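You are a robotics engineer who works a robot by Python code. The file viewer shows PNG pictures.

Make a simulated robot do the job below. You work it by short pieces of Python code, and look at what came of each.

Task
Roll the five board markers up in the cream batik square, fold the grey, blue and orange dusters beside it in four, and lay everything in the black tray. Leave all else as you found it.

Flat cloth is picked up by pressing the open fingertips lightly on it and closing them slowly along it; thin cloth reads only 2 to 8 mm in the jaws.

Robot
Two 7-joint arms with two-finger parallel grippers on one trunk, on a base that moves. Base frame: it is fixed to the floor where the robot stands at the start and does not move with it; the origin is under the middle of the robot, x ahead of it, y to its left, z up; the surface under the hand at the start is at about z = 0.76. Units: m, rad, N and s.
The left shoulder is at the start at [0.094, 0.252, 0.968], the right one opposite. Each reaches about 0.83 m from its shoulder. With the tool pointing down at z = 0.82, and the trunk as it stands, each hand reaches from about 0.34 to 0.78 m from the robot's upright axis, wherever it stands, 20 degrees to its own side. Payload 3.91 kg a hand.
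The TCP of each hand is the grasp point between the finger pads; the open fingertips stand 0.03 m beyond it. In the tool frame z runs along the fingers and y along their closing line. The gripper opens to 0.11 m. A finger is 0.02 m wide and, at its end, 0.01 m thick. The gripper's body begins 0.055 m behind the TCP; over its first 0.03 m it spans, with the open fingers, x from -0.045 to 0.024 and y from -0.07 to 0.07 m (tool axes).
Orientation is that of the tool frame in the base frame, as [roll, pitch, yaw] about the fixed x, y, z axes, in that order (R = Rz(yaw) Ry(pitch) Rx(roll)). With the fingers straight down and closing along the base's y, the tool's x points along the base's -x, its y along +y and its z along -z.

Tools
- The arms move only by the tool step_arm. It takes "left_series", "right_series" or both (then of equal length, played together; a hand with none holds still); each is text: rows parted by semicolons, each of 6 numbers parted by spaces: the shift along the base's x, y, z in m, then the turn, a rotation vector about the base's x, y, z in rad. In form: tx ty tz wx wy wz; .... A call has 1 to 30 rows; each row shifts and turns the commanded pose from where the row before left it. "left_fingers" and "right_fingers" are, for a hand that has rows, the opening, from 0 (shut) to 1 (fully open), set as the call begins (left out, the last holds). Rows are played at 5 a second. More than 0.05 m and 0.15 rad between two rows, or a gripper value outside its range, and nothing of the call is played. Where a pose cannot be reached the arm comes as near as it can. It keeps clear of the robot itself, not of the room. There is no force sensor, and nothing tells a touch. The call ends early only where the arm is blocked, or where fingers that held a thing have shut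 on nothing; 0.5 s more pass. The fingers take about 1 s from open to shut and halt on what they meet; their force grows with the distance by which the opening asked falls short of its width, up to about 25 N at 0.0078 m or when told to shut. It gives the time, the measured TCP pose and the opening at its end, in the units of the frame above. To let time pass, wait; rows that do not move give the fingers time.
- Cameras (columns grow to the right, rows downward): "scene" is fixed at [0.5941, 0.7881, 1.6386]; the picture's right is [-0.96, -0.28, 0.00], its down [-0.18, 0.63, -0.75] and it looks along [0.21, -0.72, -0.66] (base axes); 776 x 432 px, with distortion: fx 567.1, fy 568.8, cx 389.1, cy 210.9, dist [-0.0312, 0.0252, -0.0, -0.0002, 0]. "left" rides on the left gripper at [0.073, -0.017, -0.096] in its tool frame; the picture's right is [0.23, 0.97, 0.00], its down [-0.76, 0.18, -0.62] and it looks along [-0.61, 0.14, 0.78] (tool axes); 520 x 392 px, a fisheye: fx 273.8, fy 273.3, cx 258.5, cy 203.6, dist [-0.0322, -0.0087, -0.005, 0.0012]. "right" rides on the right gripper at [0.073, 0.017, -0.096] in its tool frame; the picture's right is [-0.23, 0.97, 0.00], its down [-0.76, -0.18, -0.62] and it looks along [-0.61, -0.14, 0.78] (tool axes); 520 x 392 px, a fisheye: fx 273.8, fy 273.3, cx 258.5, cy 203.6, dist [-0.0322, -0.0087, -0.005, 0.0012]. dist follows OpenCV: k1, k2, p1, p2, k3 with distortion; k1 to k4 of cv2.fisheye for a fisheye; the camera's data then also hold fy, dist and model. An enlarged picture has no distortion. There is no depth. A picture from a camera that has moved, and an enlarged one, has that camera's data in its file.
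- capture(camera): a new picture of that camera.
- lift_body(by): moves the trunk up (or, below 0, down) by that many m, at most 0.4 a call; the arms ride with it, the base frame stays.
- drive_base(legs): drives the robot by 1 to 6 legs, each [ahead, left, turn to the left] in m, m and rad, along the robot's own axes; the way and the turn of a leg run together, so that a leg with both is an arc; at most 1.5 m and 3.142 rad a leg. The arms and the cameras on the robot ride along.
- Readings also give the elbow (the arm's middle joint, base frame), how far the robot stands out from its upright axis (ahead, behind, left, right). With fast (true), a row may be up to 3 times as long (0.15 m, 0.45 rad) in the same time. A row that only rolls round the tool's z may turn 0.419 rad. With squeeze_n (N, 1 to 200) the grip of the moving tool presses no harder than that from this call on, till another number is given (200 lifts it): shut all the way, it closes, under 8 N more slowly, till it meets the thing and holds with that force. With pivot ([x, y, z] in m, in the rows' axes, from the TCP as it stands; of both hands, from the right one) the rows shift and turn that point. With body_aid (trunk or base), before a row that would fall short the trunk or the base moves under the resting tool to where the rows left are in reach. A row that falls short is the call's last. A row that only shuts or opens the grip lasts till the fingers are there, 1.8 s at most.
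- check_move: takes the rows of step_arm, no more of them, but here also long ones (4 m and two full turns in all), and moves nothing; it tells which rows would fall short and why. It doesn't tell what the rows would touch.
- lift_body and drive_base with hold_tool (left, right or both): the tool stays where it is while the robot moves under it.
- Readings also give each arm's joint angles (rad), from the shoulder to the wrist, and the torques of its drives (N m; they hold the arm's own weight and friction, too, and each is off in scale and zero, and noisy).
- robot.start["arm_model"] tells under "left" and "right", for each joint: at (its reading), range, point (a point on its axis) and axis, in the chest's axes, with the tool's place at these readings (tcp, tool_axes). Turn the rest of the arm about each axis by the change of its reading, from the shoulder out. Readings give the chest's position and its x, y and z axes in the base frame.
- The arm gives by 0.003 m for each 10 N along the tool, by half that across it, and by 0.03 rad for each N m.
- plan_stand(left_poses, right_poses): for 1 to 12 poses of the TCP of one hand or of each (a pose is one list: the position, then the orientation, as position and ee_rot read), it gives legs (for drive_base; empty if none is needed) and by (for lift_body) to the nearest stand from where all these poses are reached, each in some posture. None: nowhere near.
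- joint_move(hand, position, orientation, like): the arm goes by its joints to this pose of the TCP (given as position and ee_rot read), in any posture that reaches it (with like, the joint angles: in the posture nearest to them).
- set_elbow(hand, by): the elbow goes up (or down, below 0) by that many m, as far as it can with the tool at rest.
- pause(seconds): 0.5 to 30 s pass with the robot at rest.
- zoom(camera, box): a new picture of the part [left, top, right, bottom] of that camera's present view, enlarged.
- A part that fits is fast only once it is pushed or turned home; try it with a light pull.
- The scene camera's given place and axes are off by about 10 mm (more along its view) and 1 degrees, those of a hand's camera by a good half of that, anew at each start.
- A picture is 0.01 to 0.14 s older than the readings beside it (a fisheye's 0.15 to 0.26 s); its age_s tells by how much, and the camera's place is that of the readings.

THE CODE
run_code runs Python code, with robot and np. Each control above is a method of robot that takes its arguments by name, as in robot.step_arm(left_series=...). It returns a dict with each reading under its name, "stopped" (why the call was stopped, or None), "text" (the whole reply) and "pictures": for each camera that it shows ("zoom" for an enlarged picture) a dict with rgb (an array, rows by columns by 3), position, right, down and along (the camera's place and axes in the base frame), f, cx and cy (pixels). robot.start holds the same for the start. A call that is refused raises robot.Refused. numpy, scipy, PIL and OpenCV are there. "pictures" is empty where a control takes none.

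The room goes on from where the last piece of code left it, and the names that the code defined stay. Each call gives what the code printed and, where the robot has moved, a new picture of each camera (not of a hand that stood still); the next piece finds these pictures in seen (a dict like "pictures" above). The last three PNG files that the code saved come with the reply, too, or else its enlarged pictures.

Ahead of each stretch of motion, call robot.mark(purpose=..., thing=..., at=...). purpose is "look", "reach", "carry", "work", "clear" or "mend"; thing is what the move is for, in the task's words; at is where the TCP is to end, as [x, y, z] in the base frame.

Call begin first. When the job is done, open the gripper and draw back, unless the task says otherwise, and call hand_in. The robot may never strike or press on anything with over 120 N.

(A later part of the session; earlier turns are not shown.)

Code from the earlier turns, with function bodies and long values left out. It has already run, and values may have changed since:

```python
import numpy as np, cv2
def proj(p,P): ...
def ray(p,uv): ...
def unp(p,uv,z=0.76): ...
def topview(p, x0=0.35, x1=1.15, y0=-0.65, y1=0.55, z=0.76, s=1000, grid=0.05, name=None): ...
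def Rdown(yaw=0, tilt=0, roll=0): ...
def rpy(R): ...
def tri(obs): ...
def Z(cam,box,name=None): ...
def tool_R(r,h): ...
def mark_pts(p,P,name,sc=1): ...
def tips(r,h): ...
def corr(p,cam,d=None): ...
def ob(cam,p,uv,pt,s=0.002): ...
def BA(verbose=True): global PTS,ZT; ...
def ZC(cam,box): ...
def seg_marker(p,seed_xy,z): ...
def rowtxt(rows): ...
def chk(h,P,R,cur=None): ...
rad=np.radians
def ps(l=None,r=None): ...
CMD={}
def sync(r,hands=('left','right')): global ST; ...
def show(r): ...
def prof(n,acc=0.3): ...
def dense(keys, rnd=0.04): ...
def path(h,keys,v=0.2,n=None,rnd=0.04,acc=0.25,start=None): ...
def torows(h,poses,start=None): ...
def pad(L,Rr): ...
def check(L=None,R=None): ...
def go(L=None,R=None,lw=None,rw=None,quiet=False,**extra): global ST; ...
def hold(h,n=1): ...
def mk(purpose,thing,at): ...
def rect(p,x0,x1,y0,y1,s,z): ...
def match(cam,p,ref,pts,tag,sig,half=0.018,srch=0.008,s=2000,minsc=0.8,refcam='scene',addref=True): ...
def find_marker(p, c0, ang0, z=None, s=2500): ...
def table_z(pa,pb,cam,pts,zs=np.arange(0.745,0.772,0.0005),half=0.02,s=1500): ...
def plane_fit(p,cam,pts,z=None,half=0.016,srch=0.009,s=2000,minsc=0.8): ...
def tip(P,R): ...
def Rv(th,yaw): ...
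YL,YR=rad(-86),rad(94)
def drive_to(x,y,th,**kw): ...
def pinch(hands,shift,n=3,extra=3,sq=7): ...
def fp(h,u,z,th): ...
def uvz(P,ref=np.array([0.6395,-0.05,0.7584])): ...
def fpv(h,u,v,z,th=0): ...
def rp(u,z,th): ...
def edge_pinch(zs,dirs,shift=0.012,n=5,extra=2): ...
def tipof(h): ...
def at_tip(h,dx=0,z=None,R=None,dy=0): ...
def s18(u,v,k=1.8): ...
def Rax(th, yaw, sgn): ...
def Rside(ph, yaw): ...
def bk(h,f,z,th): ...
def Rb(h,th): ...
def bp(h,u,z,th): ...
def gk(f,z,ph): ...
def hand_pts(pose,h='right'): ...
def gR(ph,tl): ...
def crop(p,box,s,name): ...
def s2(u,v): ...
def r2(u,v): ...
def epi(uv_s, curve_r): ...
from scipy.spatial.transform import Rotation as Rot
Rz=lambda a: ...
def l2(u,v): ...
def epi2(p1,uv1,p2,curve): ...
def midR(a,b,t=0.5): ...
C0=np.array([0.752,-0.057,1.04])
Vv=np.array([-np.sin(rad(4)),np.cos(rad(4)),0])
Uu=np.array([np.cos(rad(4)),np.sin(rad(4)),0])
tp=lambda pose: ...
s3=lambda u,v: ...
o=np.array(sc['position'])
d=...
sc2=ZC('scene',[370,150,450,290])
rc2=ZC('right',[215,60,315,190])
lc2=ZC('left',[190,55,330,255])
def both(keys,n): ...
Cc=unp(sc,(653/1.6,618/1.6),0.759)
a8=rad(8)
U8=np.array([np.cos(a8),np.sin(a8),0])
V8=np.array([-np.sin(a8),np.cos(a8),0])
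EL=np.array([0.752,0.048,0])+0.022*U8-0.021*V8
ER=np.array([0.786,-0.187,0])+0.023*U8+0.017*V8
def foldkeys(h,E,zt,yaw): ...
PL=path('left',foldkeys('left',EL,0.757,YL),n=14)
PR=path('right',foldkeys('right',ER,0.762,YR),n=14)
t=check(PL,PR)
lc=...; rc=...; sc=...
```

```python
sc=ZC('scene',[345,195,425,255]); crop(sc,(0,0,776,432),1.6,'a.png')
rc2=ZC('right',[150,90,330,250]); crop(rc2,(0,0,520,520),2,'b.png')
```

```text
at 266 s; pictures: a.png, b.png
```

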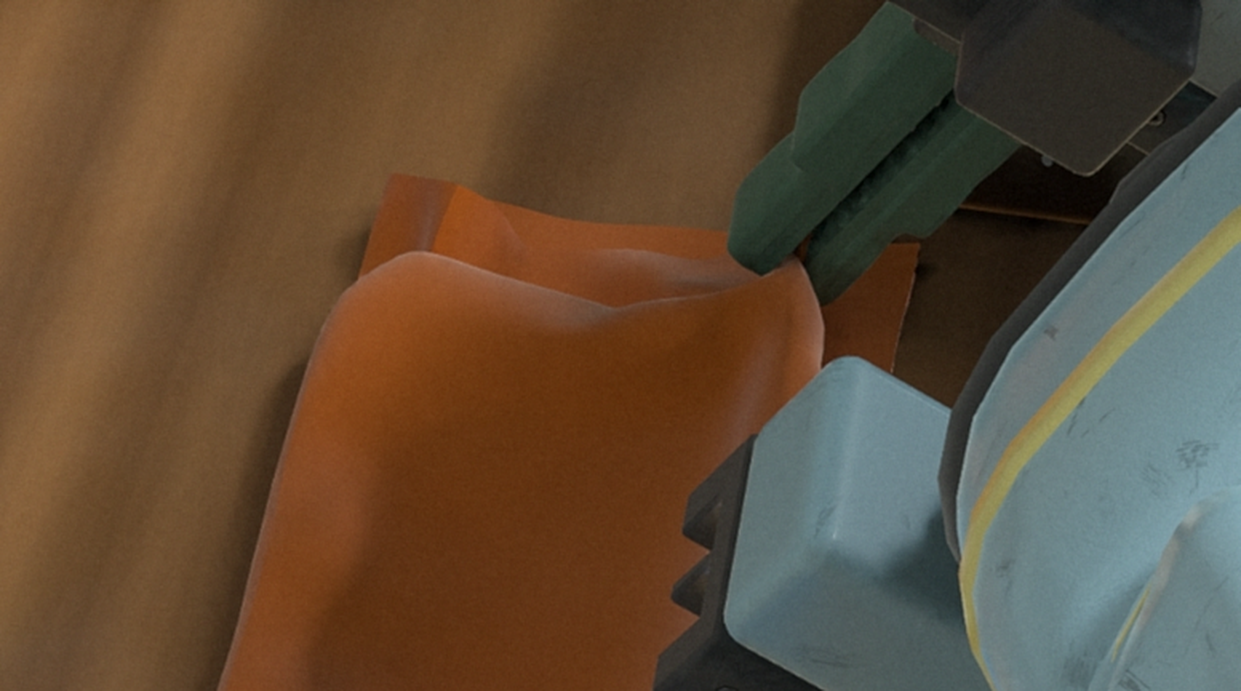

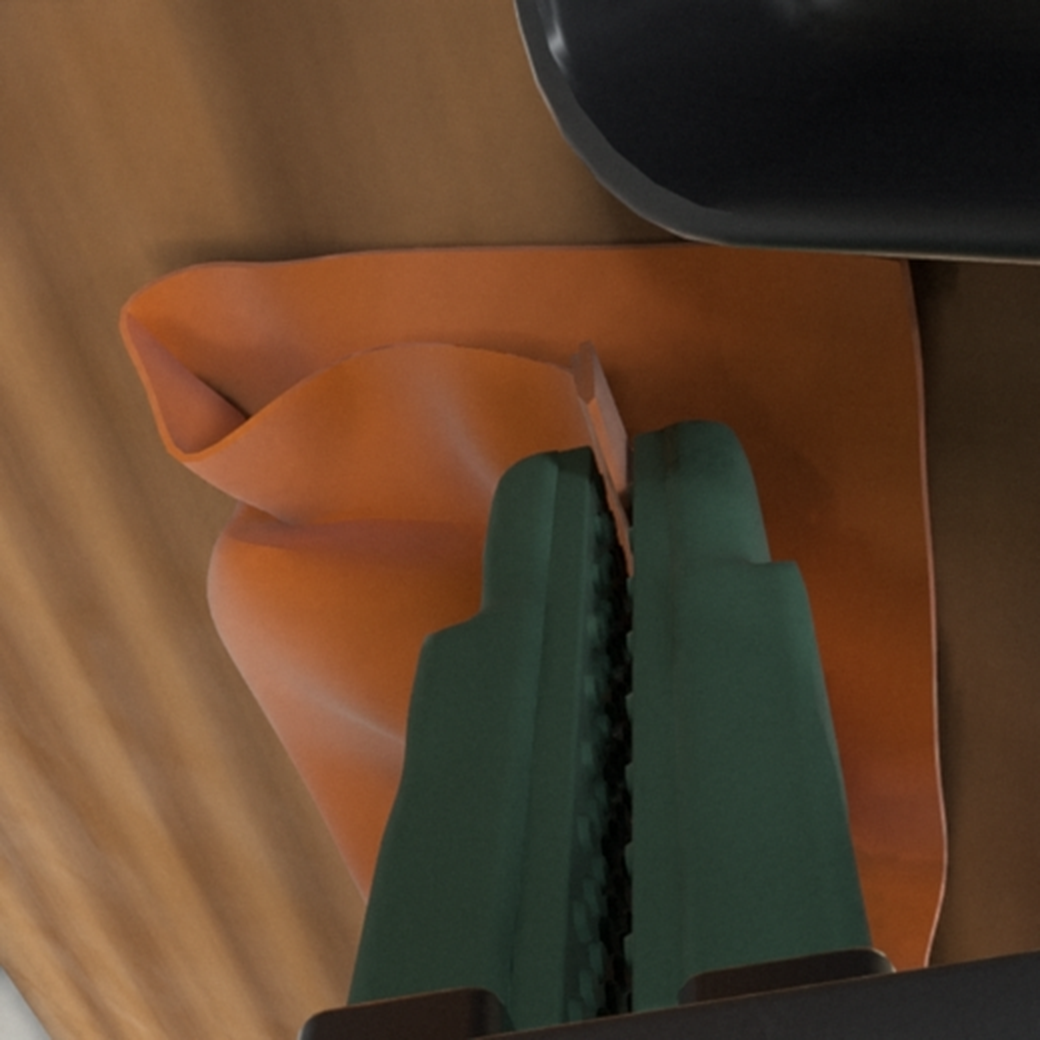

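```python
TR=tipof('right'); TL=tipof('left')
TR2=TR-0.006*U8-0.008*V8
mk('work','orange duster',list(tip(TR2,CMD['right'][1])[0]))
r=go(None,path('right',[tip(TR2,CMD['right'][1])],n=3),quiet=True)
sc=ZC('scene',[335,195,425,305]); crop(sc,(150,0,626,432),2.2,'a.png')
rc2=ZC('right',[150,90,330,250]); crop(rc2,(0,0,520,520),2,'b.png')
print(r['right'] if 'right' in r else r.keys())
```

```text
dict_keys(['stopped', 'text', 'time_s', 'left_position', 'left_ee_rot', 'left_width', 'left_joint angles', 'left_joint torques', 'left_elbow', 'right_position', 'right_ee_rot', 'right_width', 'right_joint angles', 'right_joint torques', 'right_elbow', "right joints allow a turn about the tool's z of", 'trunk travel left (down, up)', 'robot x, y, heading', 'stands out', 'chest position', 'chest axes', 'pictures'])
at 266 s; pictures: scene, right, a.png, b.png
```

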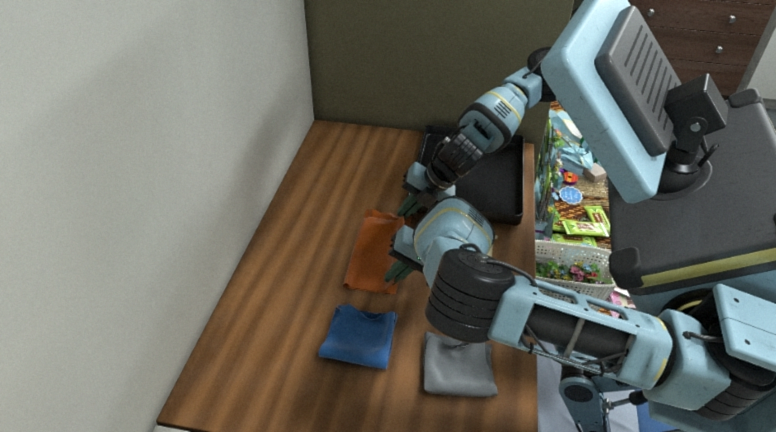

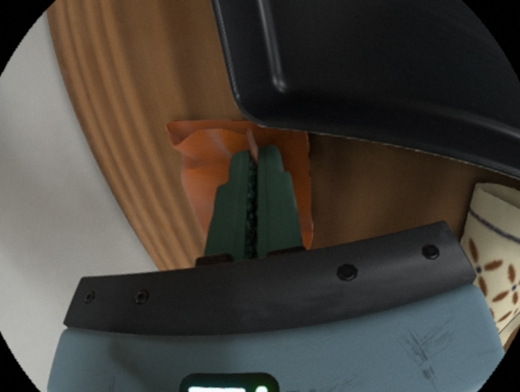

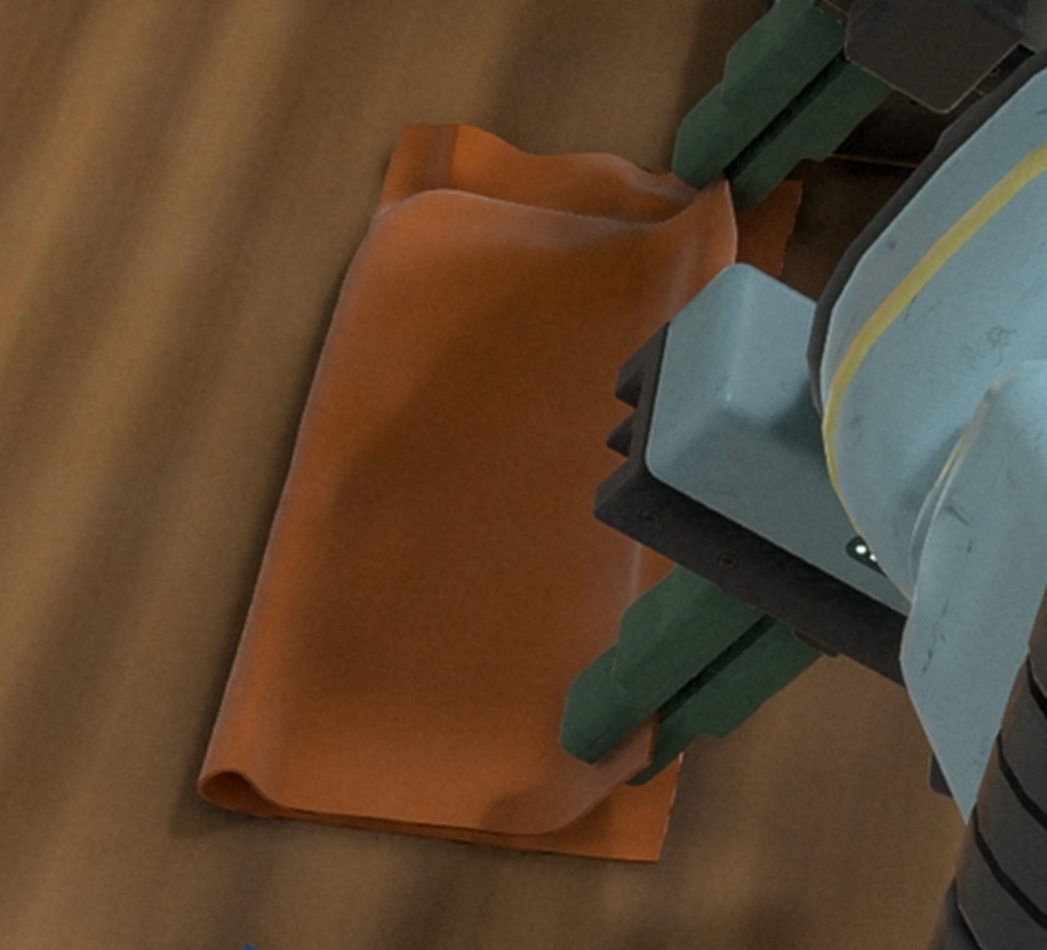

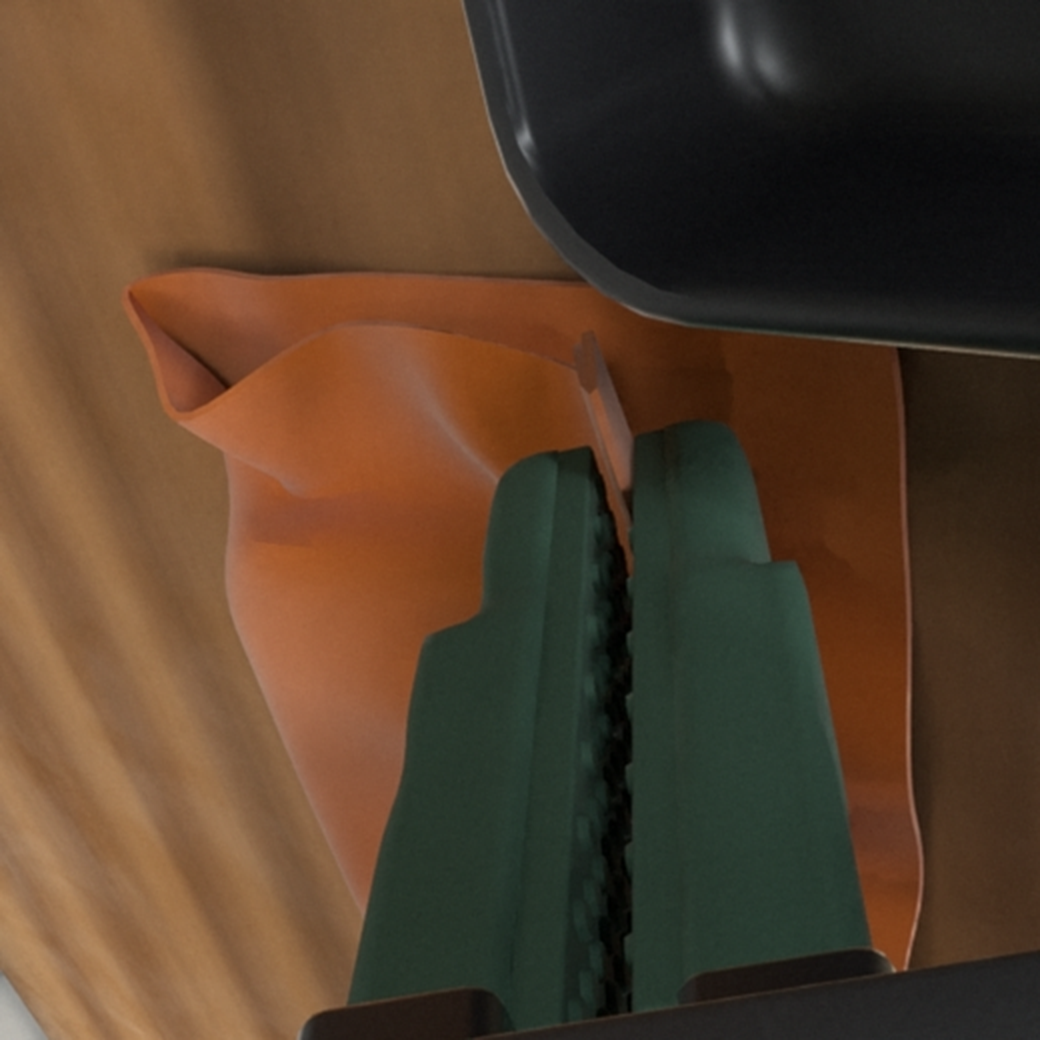

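```python
def brush(h,zt,yaw,d):
    T=tipof(h); k=[]
    for s,hh,th in [(0.006,0.016,-20),(0.022,0.011,-5),(0.042,0.011,5),(0.052,0.03,5),(0.056,0.07,3)]:
        P=T-d*s; P[2]=zt+hh; k.append(tip(P,Rv(rad(th),yaw)))
    return k
kL=brush('left',0.757,YL+rad(4),U8); kR=brush('right',0.762,YR+rad(2),Uu)
PL=hold('left',2)+path('left',kL,n=12,rnd=0.01); PR=hold('right',2)+path('right',kR,n=12,rnd=0.01)
t=check(PL,PR); print(t)
if 'every row' in t:
    mk('clear','orange duster',list(PL[-1][0]))
    r=go(PL,PR,lw=0.024,rw=0.024)
    sc=ZC('scene',[335,195,425,305]); crop(sc,(150,0,626,432),2.2,'a.png')
    lc=corr(robot.capture(camera='left')['pictures']['left'],'left'); rc=corr(robot.capture(camera='right')['pictures']['right'],'right')
    topview(lc,0.70,0.97,-0.22,0.12,z=0.757,s=2800,name='b.png'); topview(rc,0.70,0.97,-0.22,0.12,z=0.763,s=2800,name='c.png')
```

```text
every row is in reach
left [0.7228, 0.0231, 0.8562] err [-0.   0.5 -0.8] rot [ 0.2  0.2 -0. ] w 0.0239 elb [0.6028, 0.3, 1.086] 
   q [2.372, 0.152, -1.791, 1.415, 1.854, -1.438, -0.215] tq [12.7, 0.85, 7.63, -3.57, 0.08, 0.03, -0.14]
right [0.7476, -0.1791, 0.8629] err [0.3 0.4 0.9] rot [-0.3 -0.1 -0.1] w 0.0239 elb [0.5519, -0.4071, 1.0741] 
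   q [2.365, 0.661, -1.77, 1.62, 1.756, -1.522, -0.74] tq [16.29, -2.6, 10.16, -2.67, 0.27, 0.03, -0.37]
t 269.9 stopped None base [0.1926, 0.0286, 0.007] chest [0.2585, 0.0265, 1.0367]
at 270 s; pictures: scene, right, left, a.png, b.png, c.png
```

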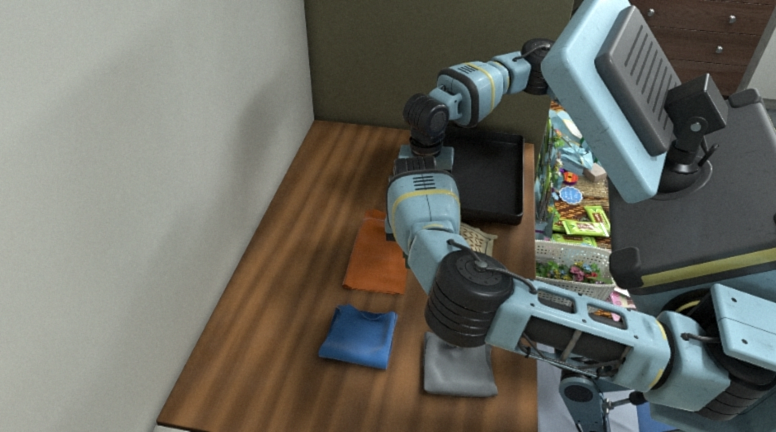

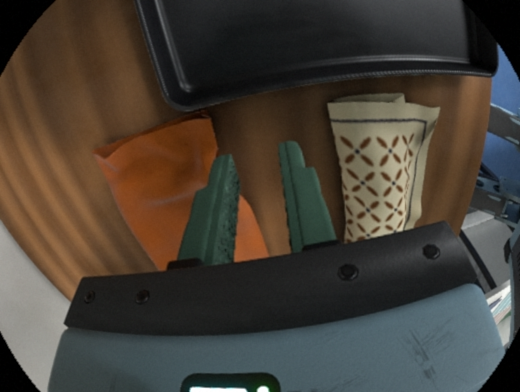

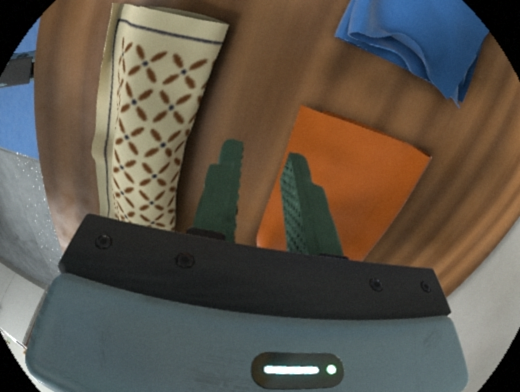

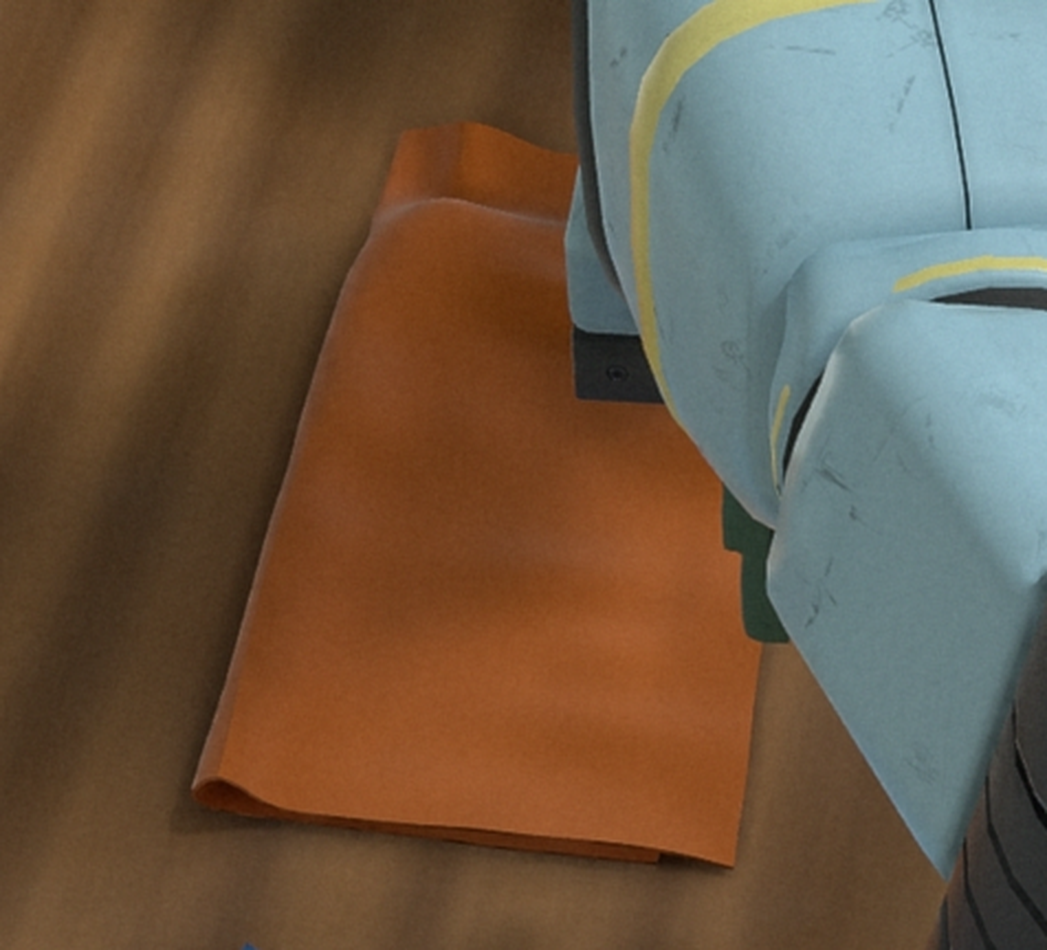

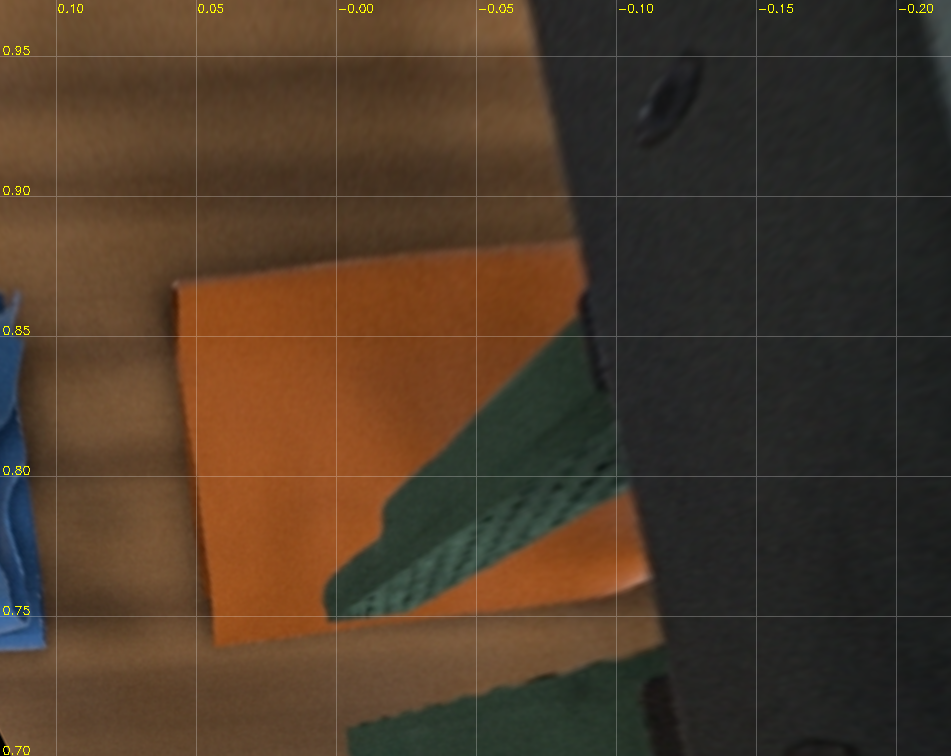

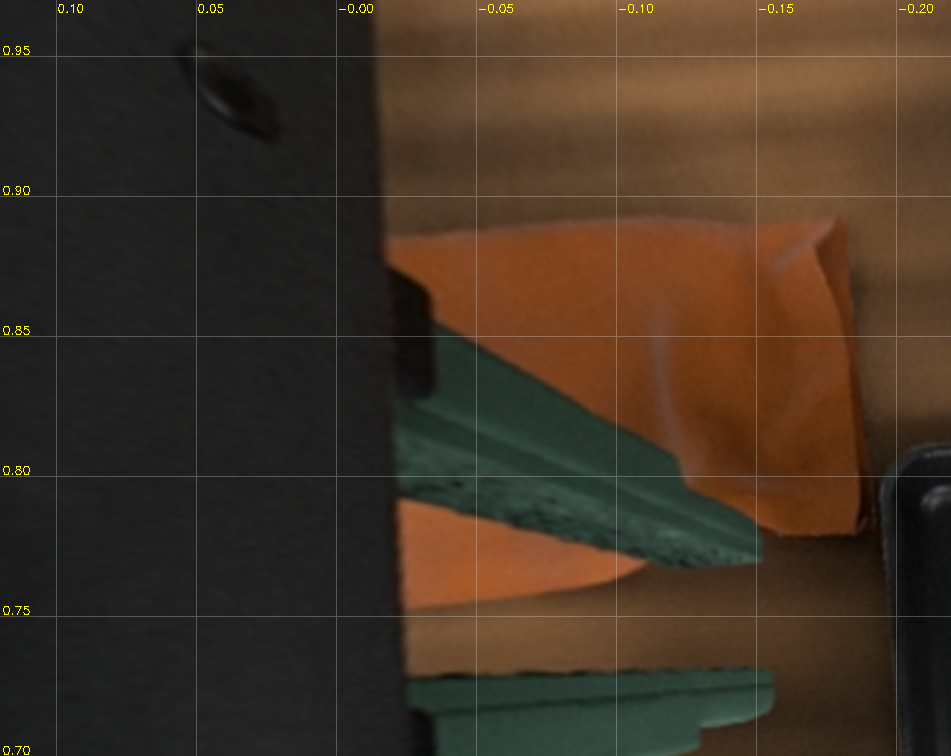

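```python
a7=rad(6.5); U7=np.array([np.cos(a7),np.sin(a7),0]); V7=np.array([-np.sin(a7),np.cos(a7),0])
M=np.array([0.808,0.0515,0])
Rp=Rdown(a7,rad(6))
Ph=M-0.0115*V7+np.array([0,0,0.763+0.035])
kR=[tip(np.array([0.785,-0.08,0.85]),Rdown(rad(50),rad(3))), tip(Ph+np.array([0,-0.01,0.025]),Rdown(rad(12),rad(6))), tip(Ph,Rp)]
RLw=Rdown(YL,rad(20))
kL=[tip(np.array([0.68,0.11,0.87]),Rdown(YL,rad(8))), tip(np.array([0.615,0.21,0.885]),RLw)]
n=15
PR=path('right',kR,n=n); PL=path('left',kL,n=10)+[tip(np.array([0.615,0.21,0.885]),RLw)]*5
t=check(PL,PR); print(t)
if 'every row' in t:
    mk('reach','orange duster',list(PR[-1][0]))
    r=go(PL,PR,rw=0.03)
    sc=ZC('scene',[335,195,425,305]); crop(sc,(150,0,626,432),2.2,'a.png')
    rc=corr(robot.capture(camera='right')['pictures']['right'],'right')
    topview(rc,0.72,0.92,-0.07,0.13,z=0.765,s=4500,grid=0.02,name='c.png')
```

```text
every row is in reach
left [0.6142, 0.2203, 0.9122] err [-0.1  0.1 -1. ] rot [ 0.2  0.1 -0.1] w 0.0239 elb [0.4589, 0.5531, 1.0748] 
   q [2.447, 1.052, -1.665, 2.21, 1.89, -1.283, -0.365] tq [7.59, -1.08, 7.22, -3.71, 0.1, 0.48, -0.19]
right [0.8061, 0.0399, 0.8281] err [-0.1  0.2  0.3] rot [-0.3  0.2  0.1] w 0.0299 elb [0.606, -0.207, 1.0659] 
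   q [2.316, 0.031, -1.857, 1.11, 1.745, -1.332, 0.934] tq [18.99, 0.23, 8.86, -3.06, 0.08, 0.22, -0.29]
t 273.4 stopped None base [0.1926, 0.0286, 0.007] chest [0.2585, 0.0265, 1.0366]
at 273 s; pictures: scene, right, left, a.png, c.png
```

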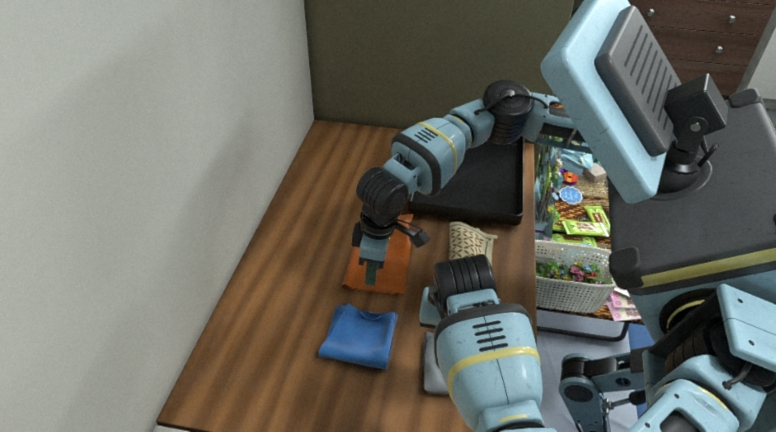

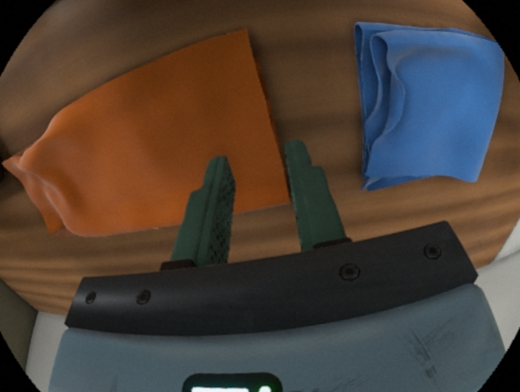

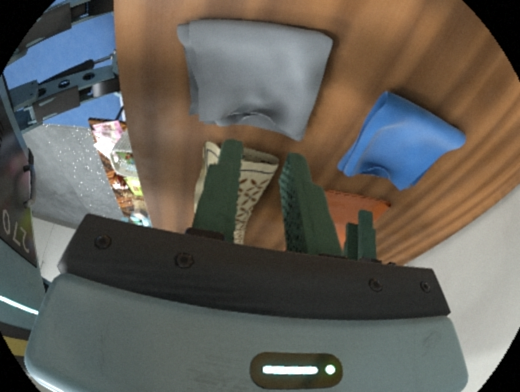

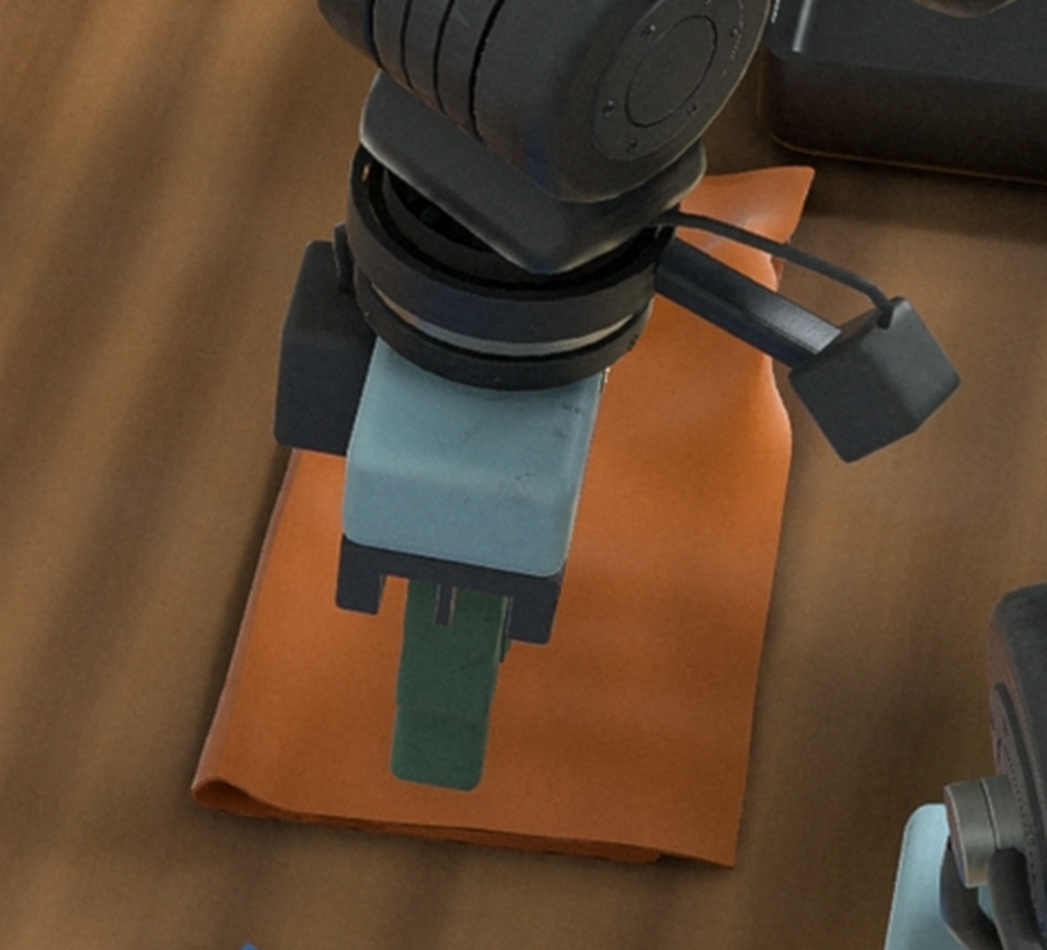

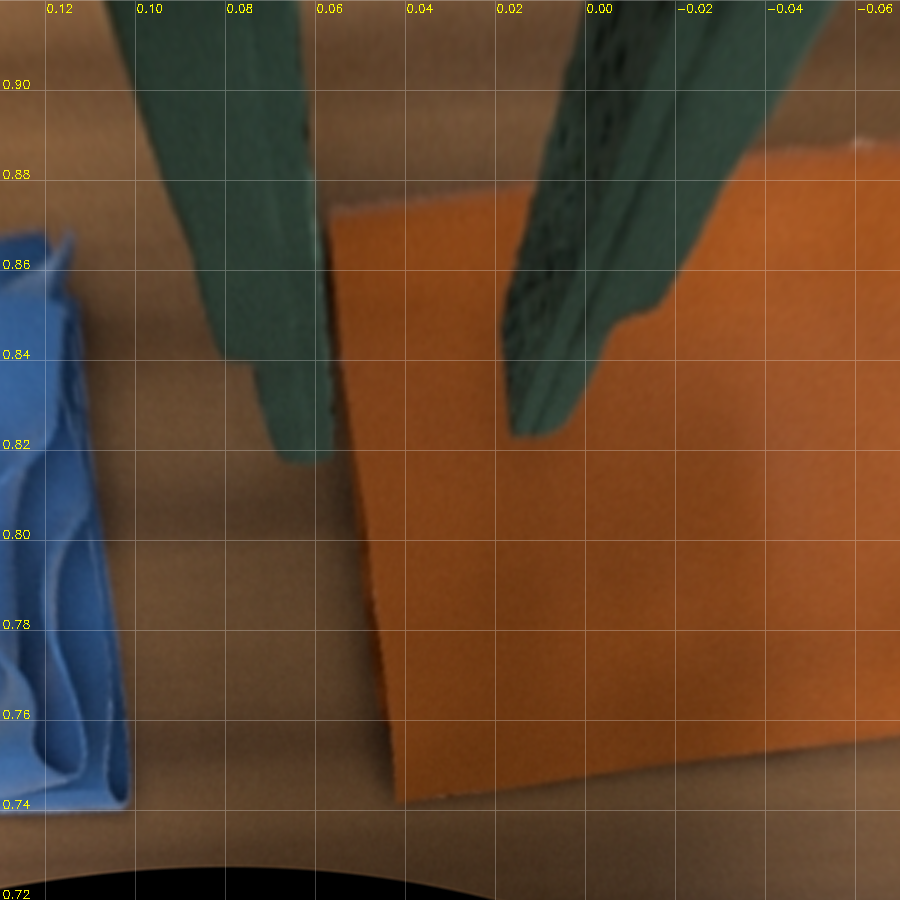

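```python
P0=CMD['right'][0].copy(); P0[1]-=0.0007; P0[0]+=0.002
P1=P0.copy(); P1[2]=0.7945
mk('reach','orange duster',list(P1))
r=go(None,path('right',[(P1,Rp)],n=5))
```

```text
left [0.6138, 0.2203, 0.9123] err [-0.5  0.1 -0.9] rot [ 0.2  0.1 -0.1] w 0.0239 elb [0.4589, 0.5531, 1.0748] 
   q [2.445, 1.052, -1.667, 2.21, 1.888, -1.283, -0.365] tq [7.18, -0.8, 7.16, -3.48, 0.04, 0.38, -0.13]
right [0.8076, 0.0395, 0.7975] err [-0.6  0.5  3. ] rot [-0.4  0.2  0.1] w 0.0299 elb [0.608, -0.204, 1.0461] 
   q [2.26, 0.023, -1.871, 1.087, 1.705, -1.295, 0.93] tq [17.48, -0.06, 7.9, -2.69, 0.07, 0.25, -0.32]
t 274.8 stopped None base [0.1925, 0.0285, 0.007] chest [0.2581, 0.0265, 1.0366]
at 275 s; pictures: scene, right
```

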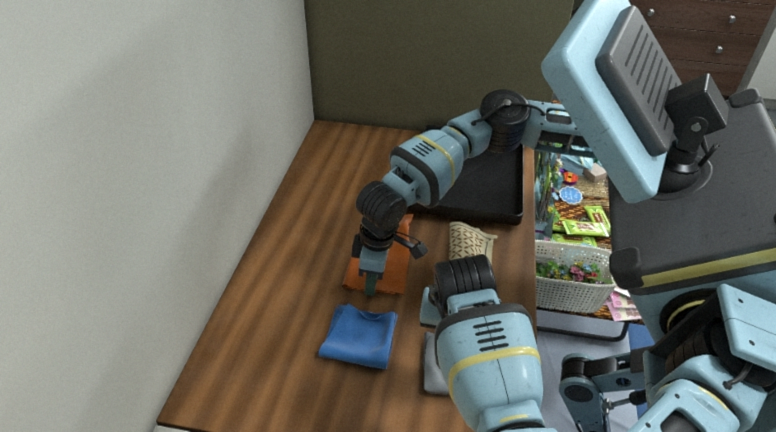

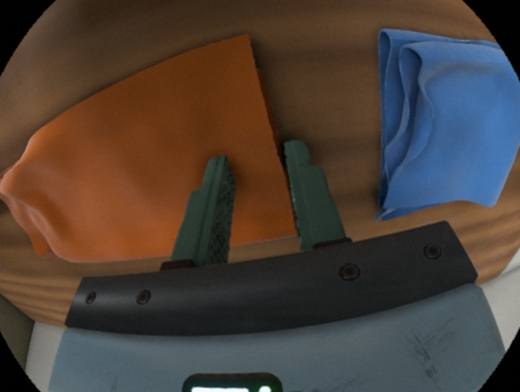

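```python
r=edge_pinch({'right':0.7943}, -V7, shift=0.011)
rc2=ZC('right',[170,60,350,240]); crop(rc2,(0,0,520,520),2,'b.png')
sc=ZC('scene',[335,195,425,305]); crop(sc,(150,0,626,432),2.2,'a.png')
```

```text
left [0.6139, 0.2203, 0.9123] err [-0.4  0.1 -0.9] rot [ 0.2  0.1 -0.1] w 0.0239 elb [0.4589, 0.5531, 1.0748] 
   q [2.443, 1.052, -1.667, 2.21, 1.887, -1.281, -0.365] tq [7.21, -0.8, 7.28, -3.83, 0.16, 0.4, -0.11]
right [0.8091, 0.0279, 0.7973] err [-0.3 -0.2  3. ] rot [-0.3 -0.2  0.1] w 0.0047 elb [0.6082, -0.2149, 1.051] 
   q [2.274, 0.052, -1.894, 1.121, 1.717, -1.272, 0.93] tq [17.28, 0.1, 7.88, -2.64, 0.05, 0.07, -0.34]
t 276.5 stopped None base [0.1926, 0.0285, 0.007] chest [0.258, 0.0265, 1.0376]
at 276 s; pictures: scene, right, b.png, a.png
```

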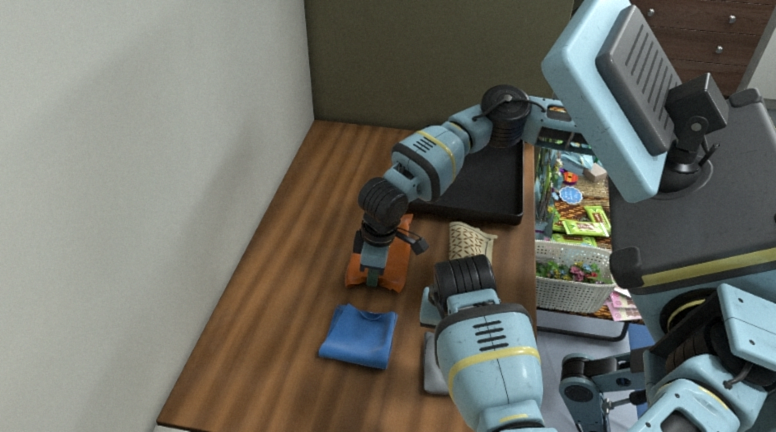

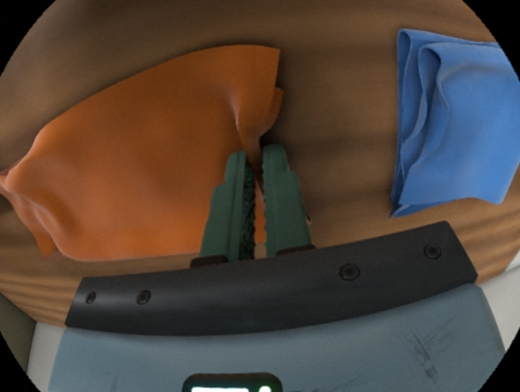

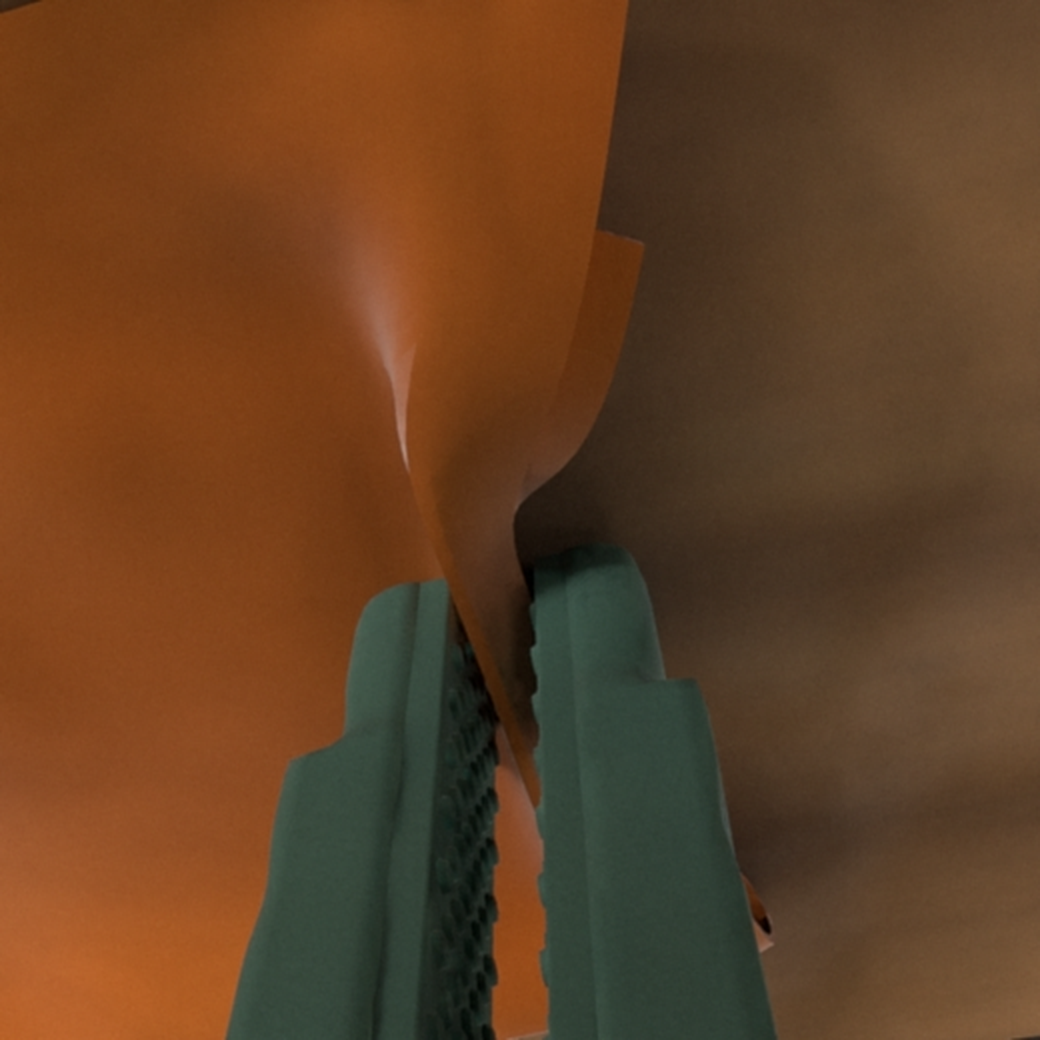

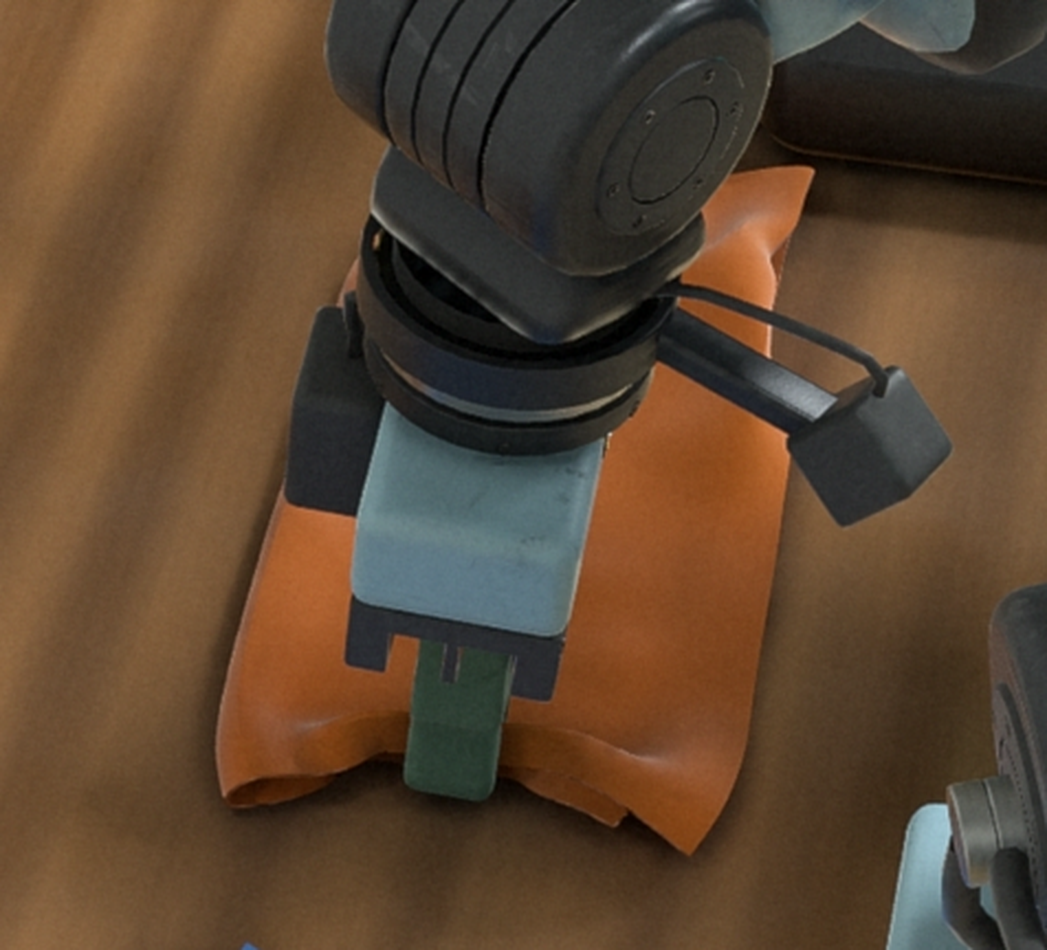

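```python
def Rs2(ph,yaw=a7,tilt=rad(6)):
    # ph>0: fingers point to +y (about the cloth's long-fold axis)
    return Rot.from_rotvec(np.array([np.cos(yaw),np.sin(yaw),0])*ph).as_matrix()@Rdown(yaw,tilt)
T=tipof('right'); print(T, Rs2(rad(20))[:,2])
k=[tip(T+np.array([0,0,0.025])-0.005*V7,Rs2(rad(0))), tip(T+np.array([0,0,0.06])-0.03*V7,Rs2(rad(5)))]
PR=path('right',k,n=6)
mk('work','orange duster',list(PR[-1][0]))
r=go(None,PR,rw=0.0,squeeze_n=12)
rc2=ZC('right',[150,40,370,260]); crop(rc2,(0,0,520,520),2,'b.png')
sc=ZC('scene',[335,195,425,305]); crop(sc,(150,0,626,432),2.2,'a.png')
```

```text
[0.81254707 0.02844463 0.76446434] [ 0.06535086  0.34979297 -0.93454489]
left [0.6141, 0.2204, 0.9122] err [-0.2  0.2 -1. ] rot [ 0.2  0.2 -0.1] w 0.0239 elb [0.4589, 0.5531, 1.0748] 
   q [2.443, 1.054, -1.667, 2.21, 1.888, -1.281, -0.365] tq [7.68, -1.56, 6.96, -3.93, 0.11, 0.46, -0.11]
right [0.8129, -0.0042, 0.8554] err [-0.2  0.1  1.2] rot [-0.1  0.1  0.1] w 0.0049 elb [0.6039, -0.2621, 1.075] 
   q [2.337, 0.199, -1.799, 1.222, 1.768, -1.316, 0.885] tq [18.71, -1.13, 9.52, -3.19, 0.12, 0.17, -0.31]
t 278.1 stopped None base [0.1926, 0.0286, 0.007] chest [0.2583, 0.0265, 1.0376]
at 278 s; pictures: scene, right, b.png, a.png
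```

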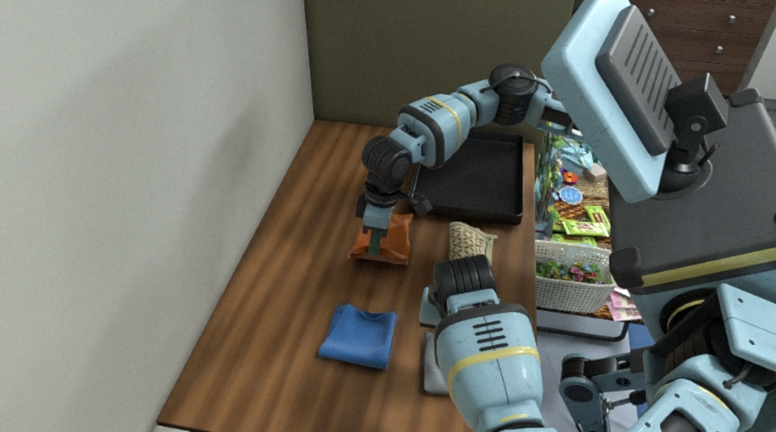

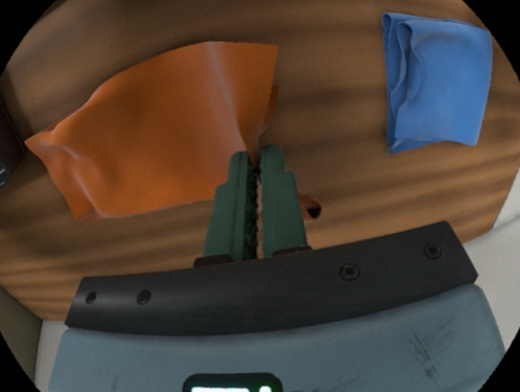

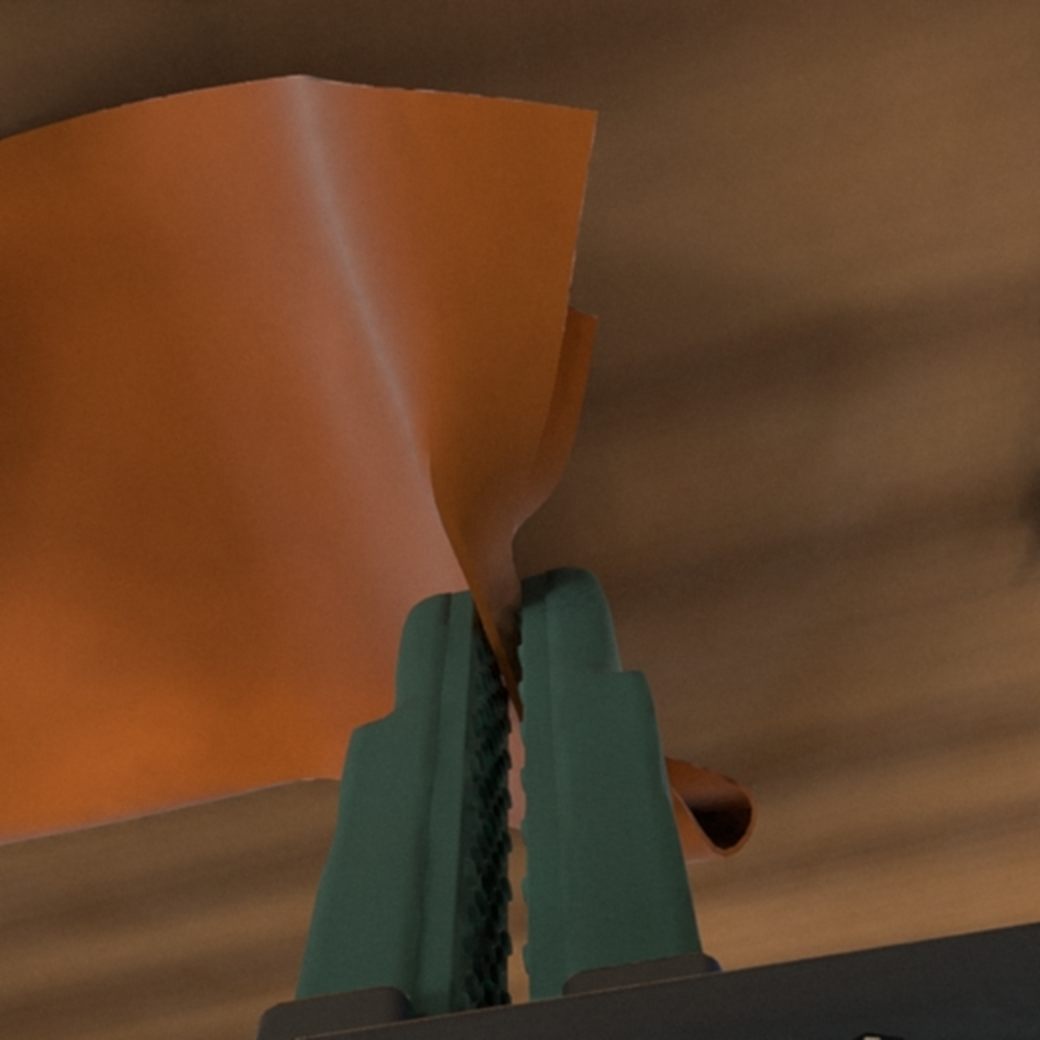

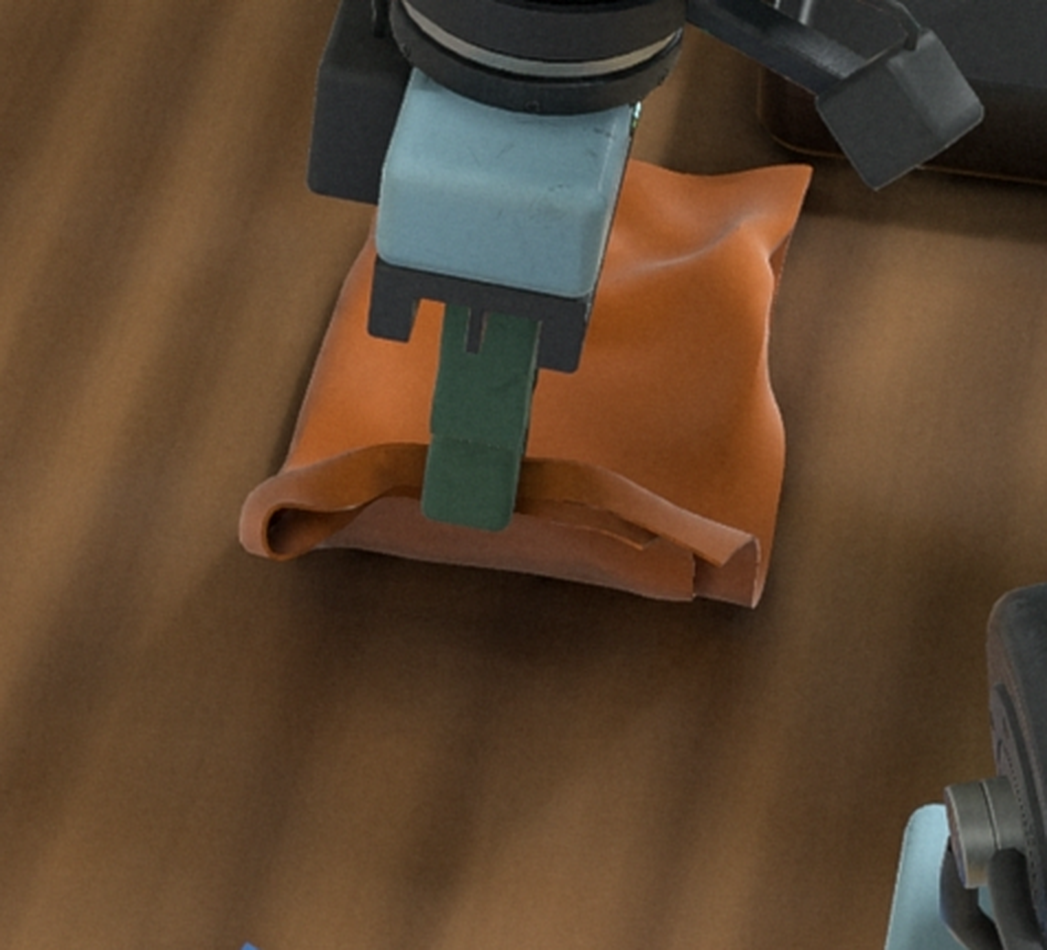

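```python
k=[tip(np.array([0.821,-0.058,0.851]),Rs2(rad(16))), tip(np.array([0.827,-0.12,0.828]),Rs2(rad(28))), tip(np.array([0.831,-0.156,0.789]),Rs2(rad(35),tilt=rad(3)))]
PR=path('right',k,n=11)
t=check(None,PR); print(t)
if 'every row' in t:
    mk('work','orange duster',list(PR[-1][0]))
    r=go(None,PR)
    rc2=ZC('right',[130,30,390,280]); crop(rc2,(0,0,520,520),2,'b.png')
    sc=ZC('scene',[340,185,425,275]); crop(sc,(150,0,626,432),2.2,'a.png')
    rc=corr(robot.capture(camera='right')['pictures']['right'],'right')
    topview(rc,0.73,0.95,-0.24,-0.02,z=0.765,s=4000,grid=0.02,name='c.png')
```

```text
every row is in reach
left [0.6142, 0.2203, 0.9122] err [-0.1  0.1 -1. ] rot [ 0.2  0.1 -0.1] w 0.0239 elb [0.4589, 0.5531, 1.0748] 
   q [2.445, 1.052, -1.667, 2.21, 1.888, -1.283, -0.365] tq [7.32, -1.38, 6.98, -3.67, 0.1, 0.4, -0.09]
right [0.831, -0.1734, 0.8142] err [-0.4 -0.1  0.7] rot [-0.1  0.2 -0. ] w 0.0047 elb [0.5529, -0.408, 0.9981] 
   q [2.072, 0.668, -1.573, 1.185, 2.091, -1.222, 0.297] tq [18.47, -0.02, 10.06, -1.1, 0.64, 0.27, -0.27]
t 280.6 stopped None base [0.1926, 0.0286, 0.007] chest [0.2583, 0.0266, 1.0368]
at 281 s; pictures: scene, right, b.png, a.png, c.png
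```

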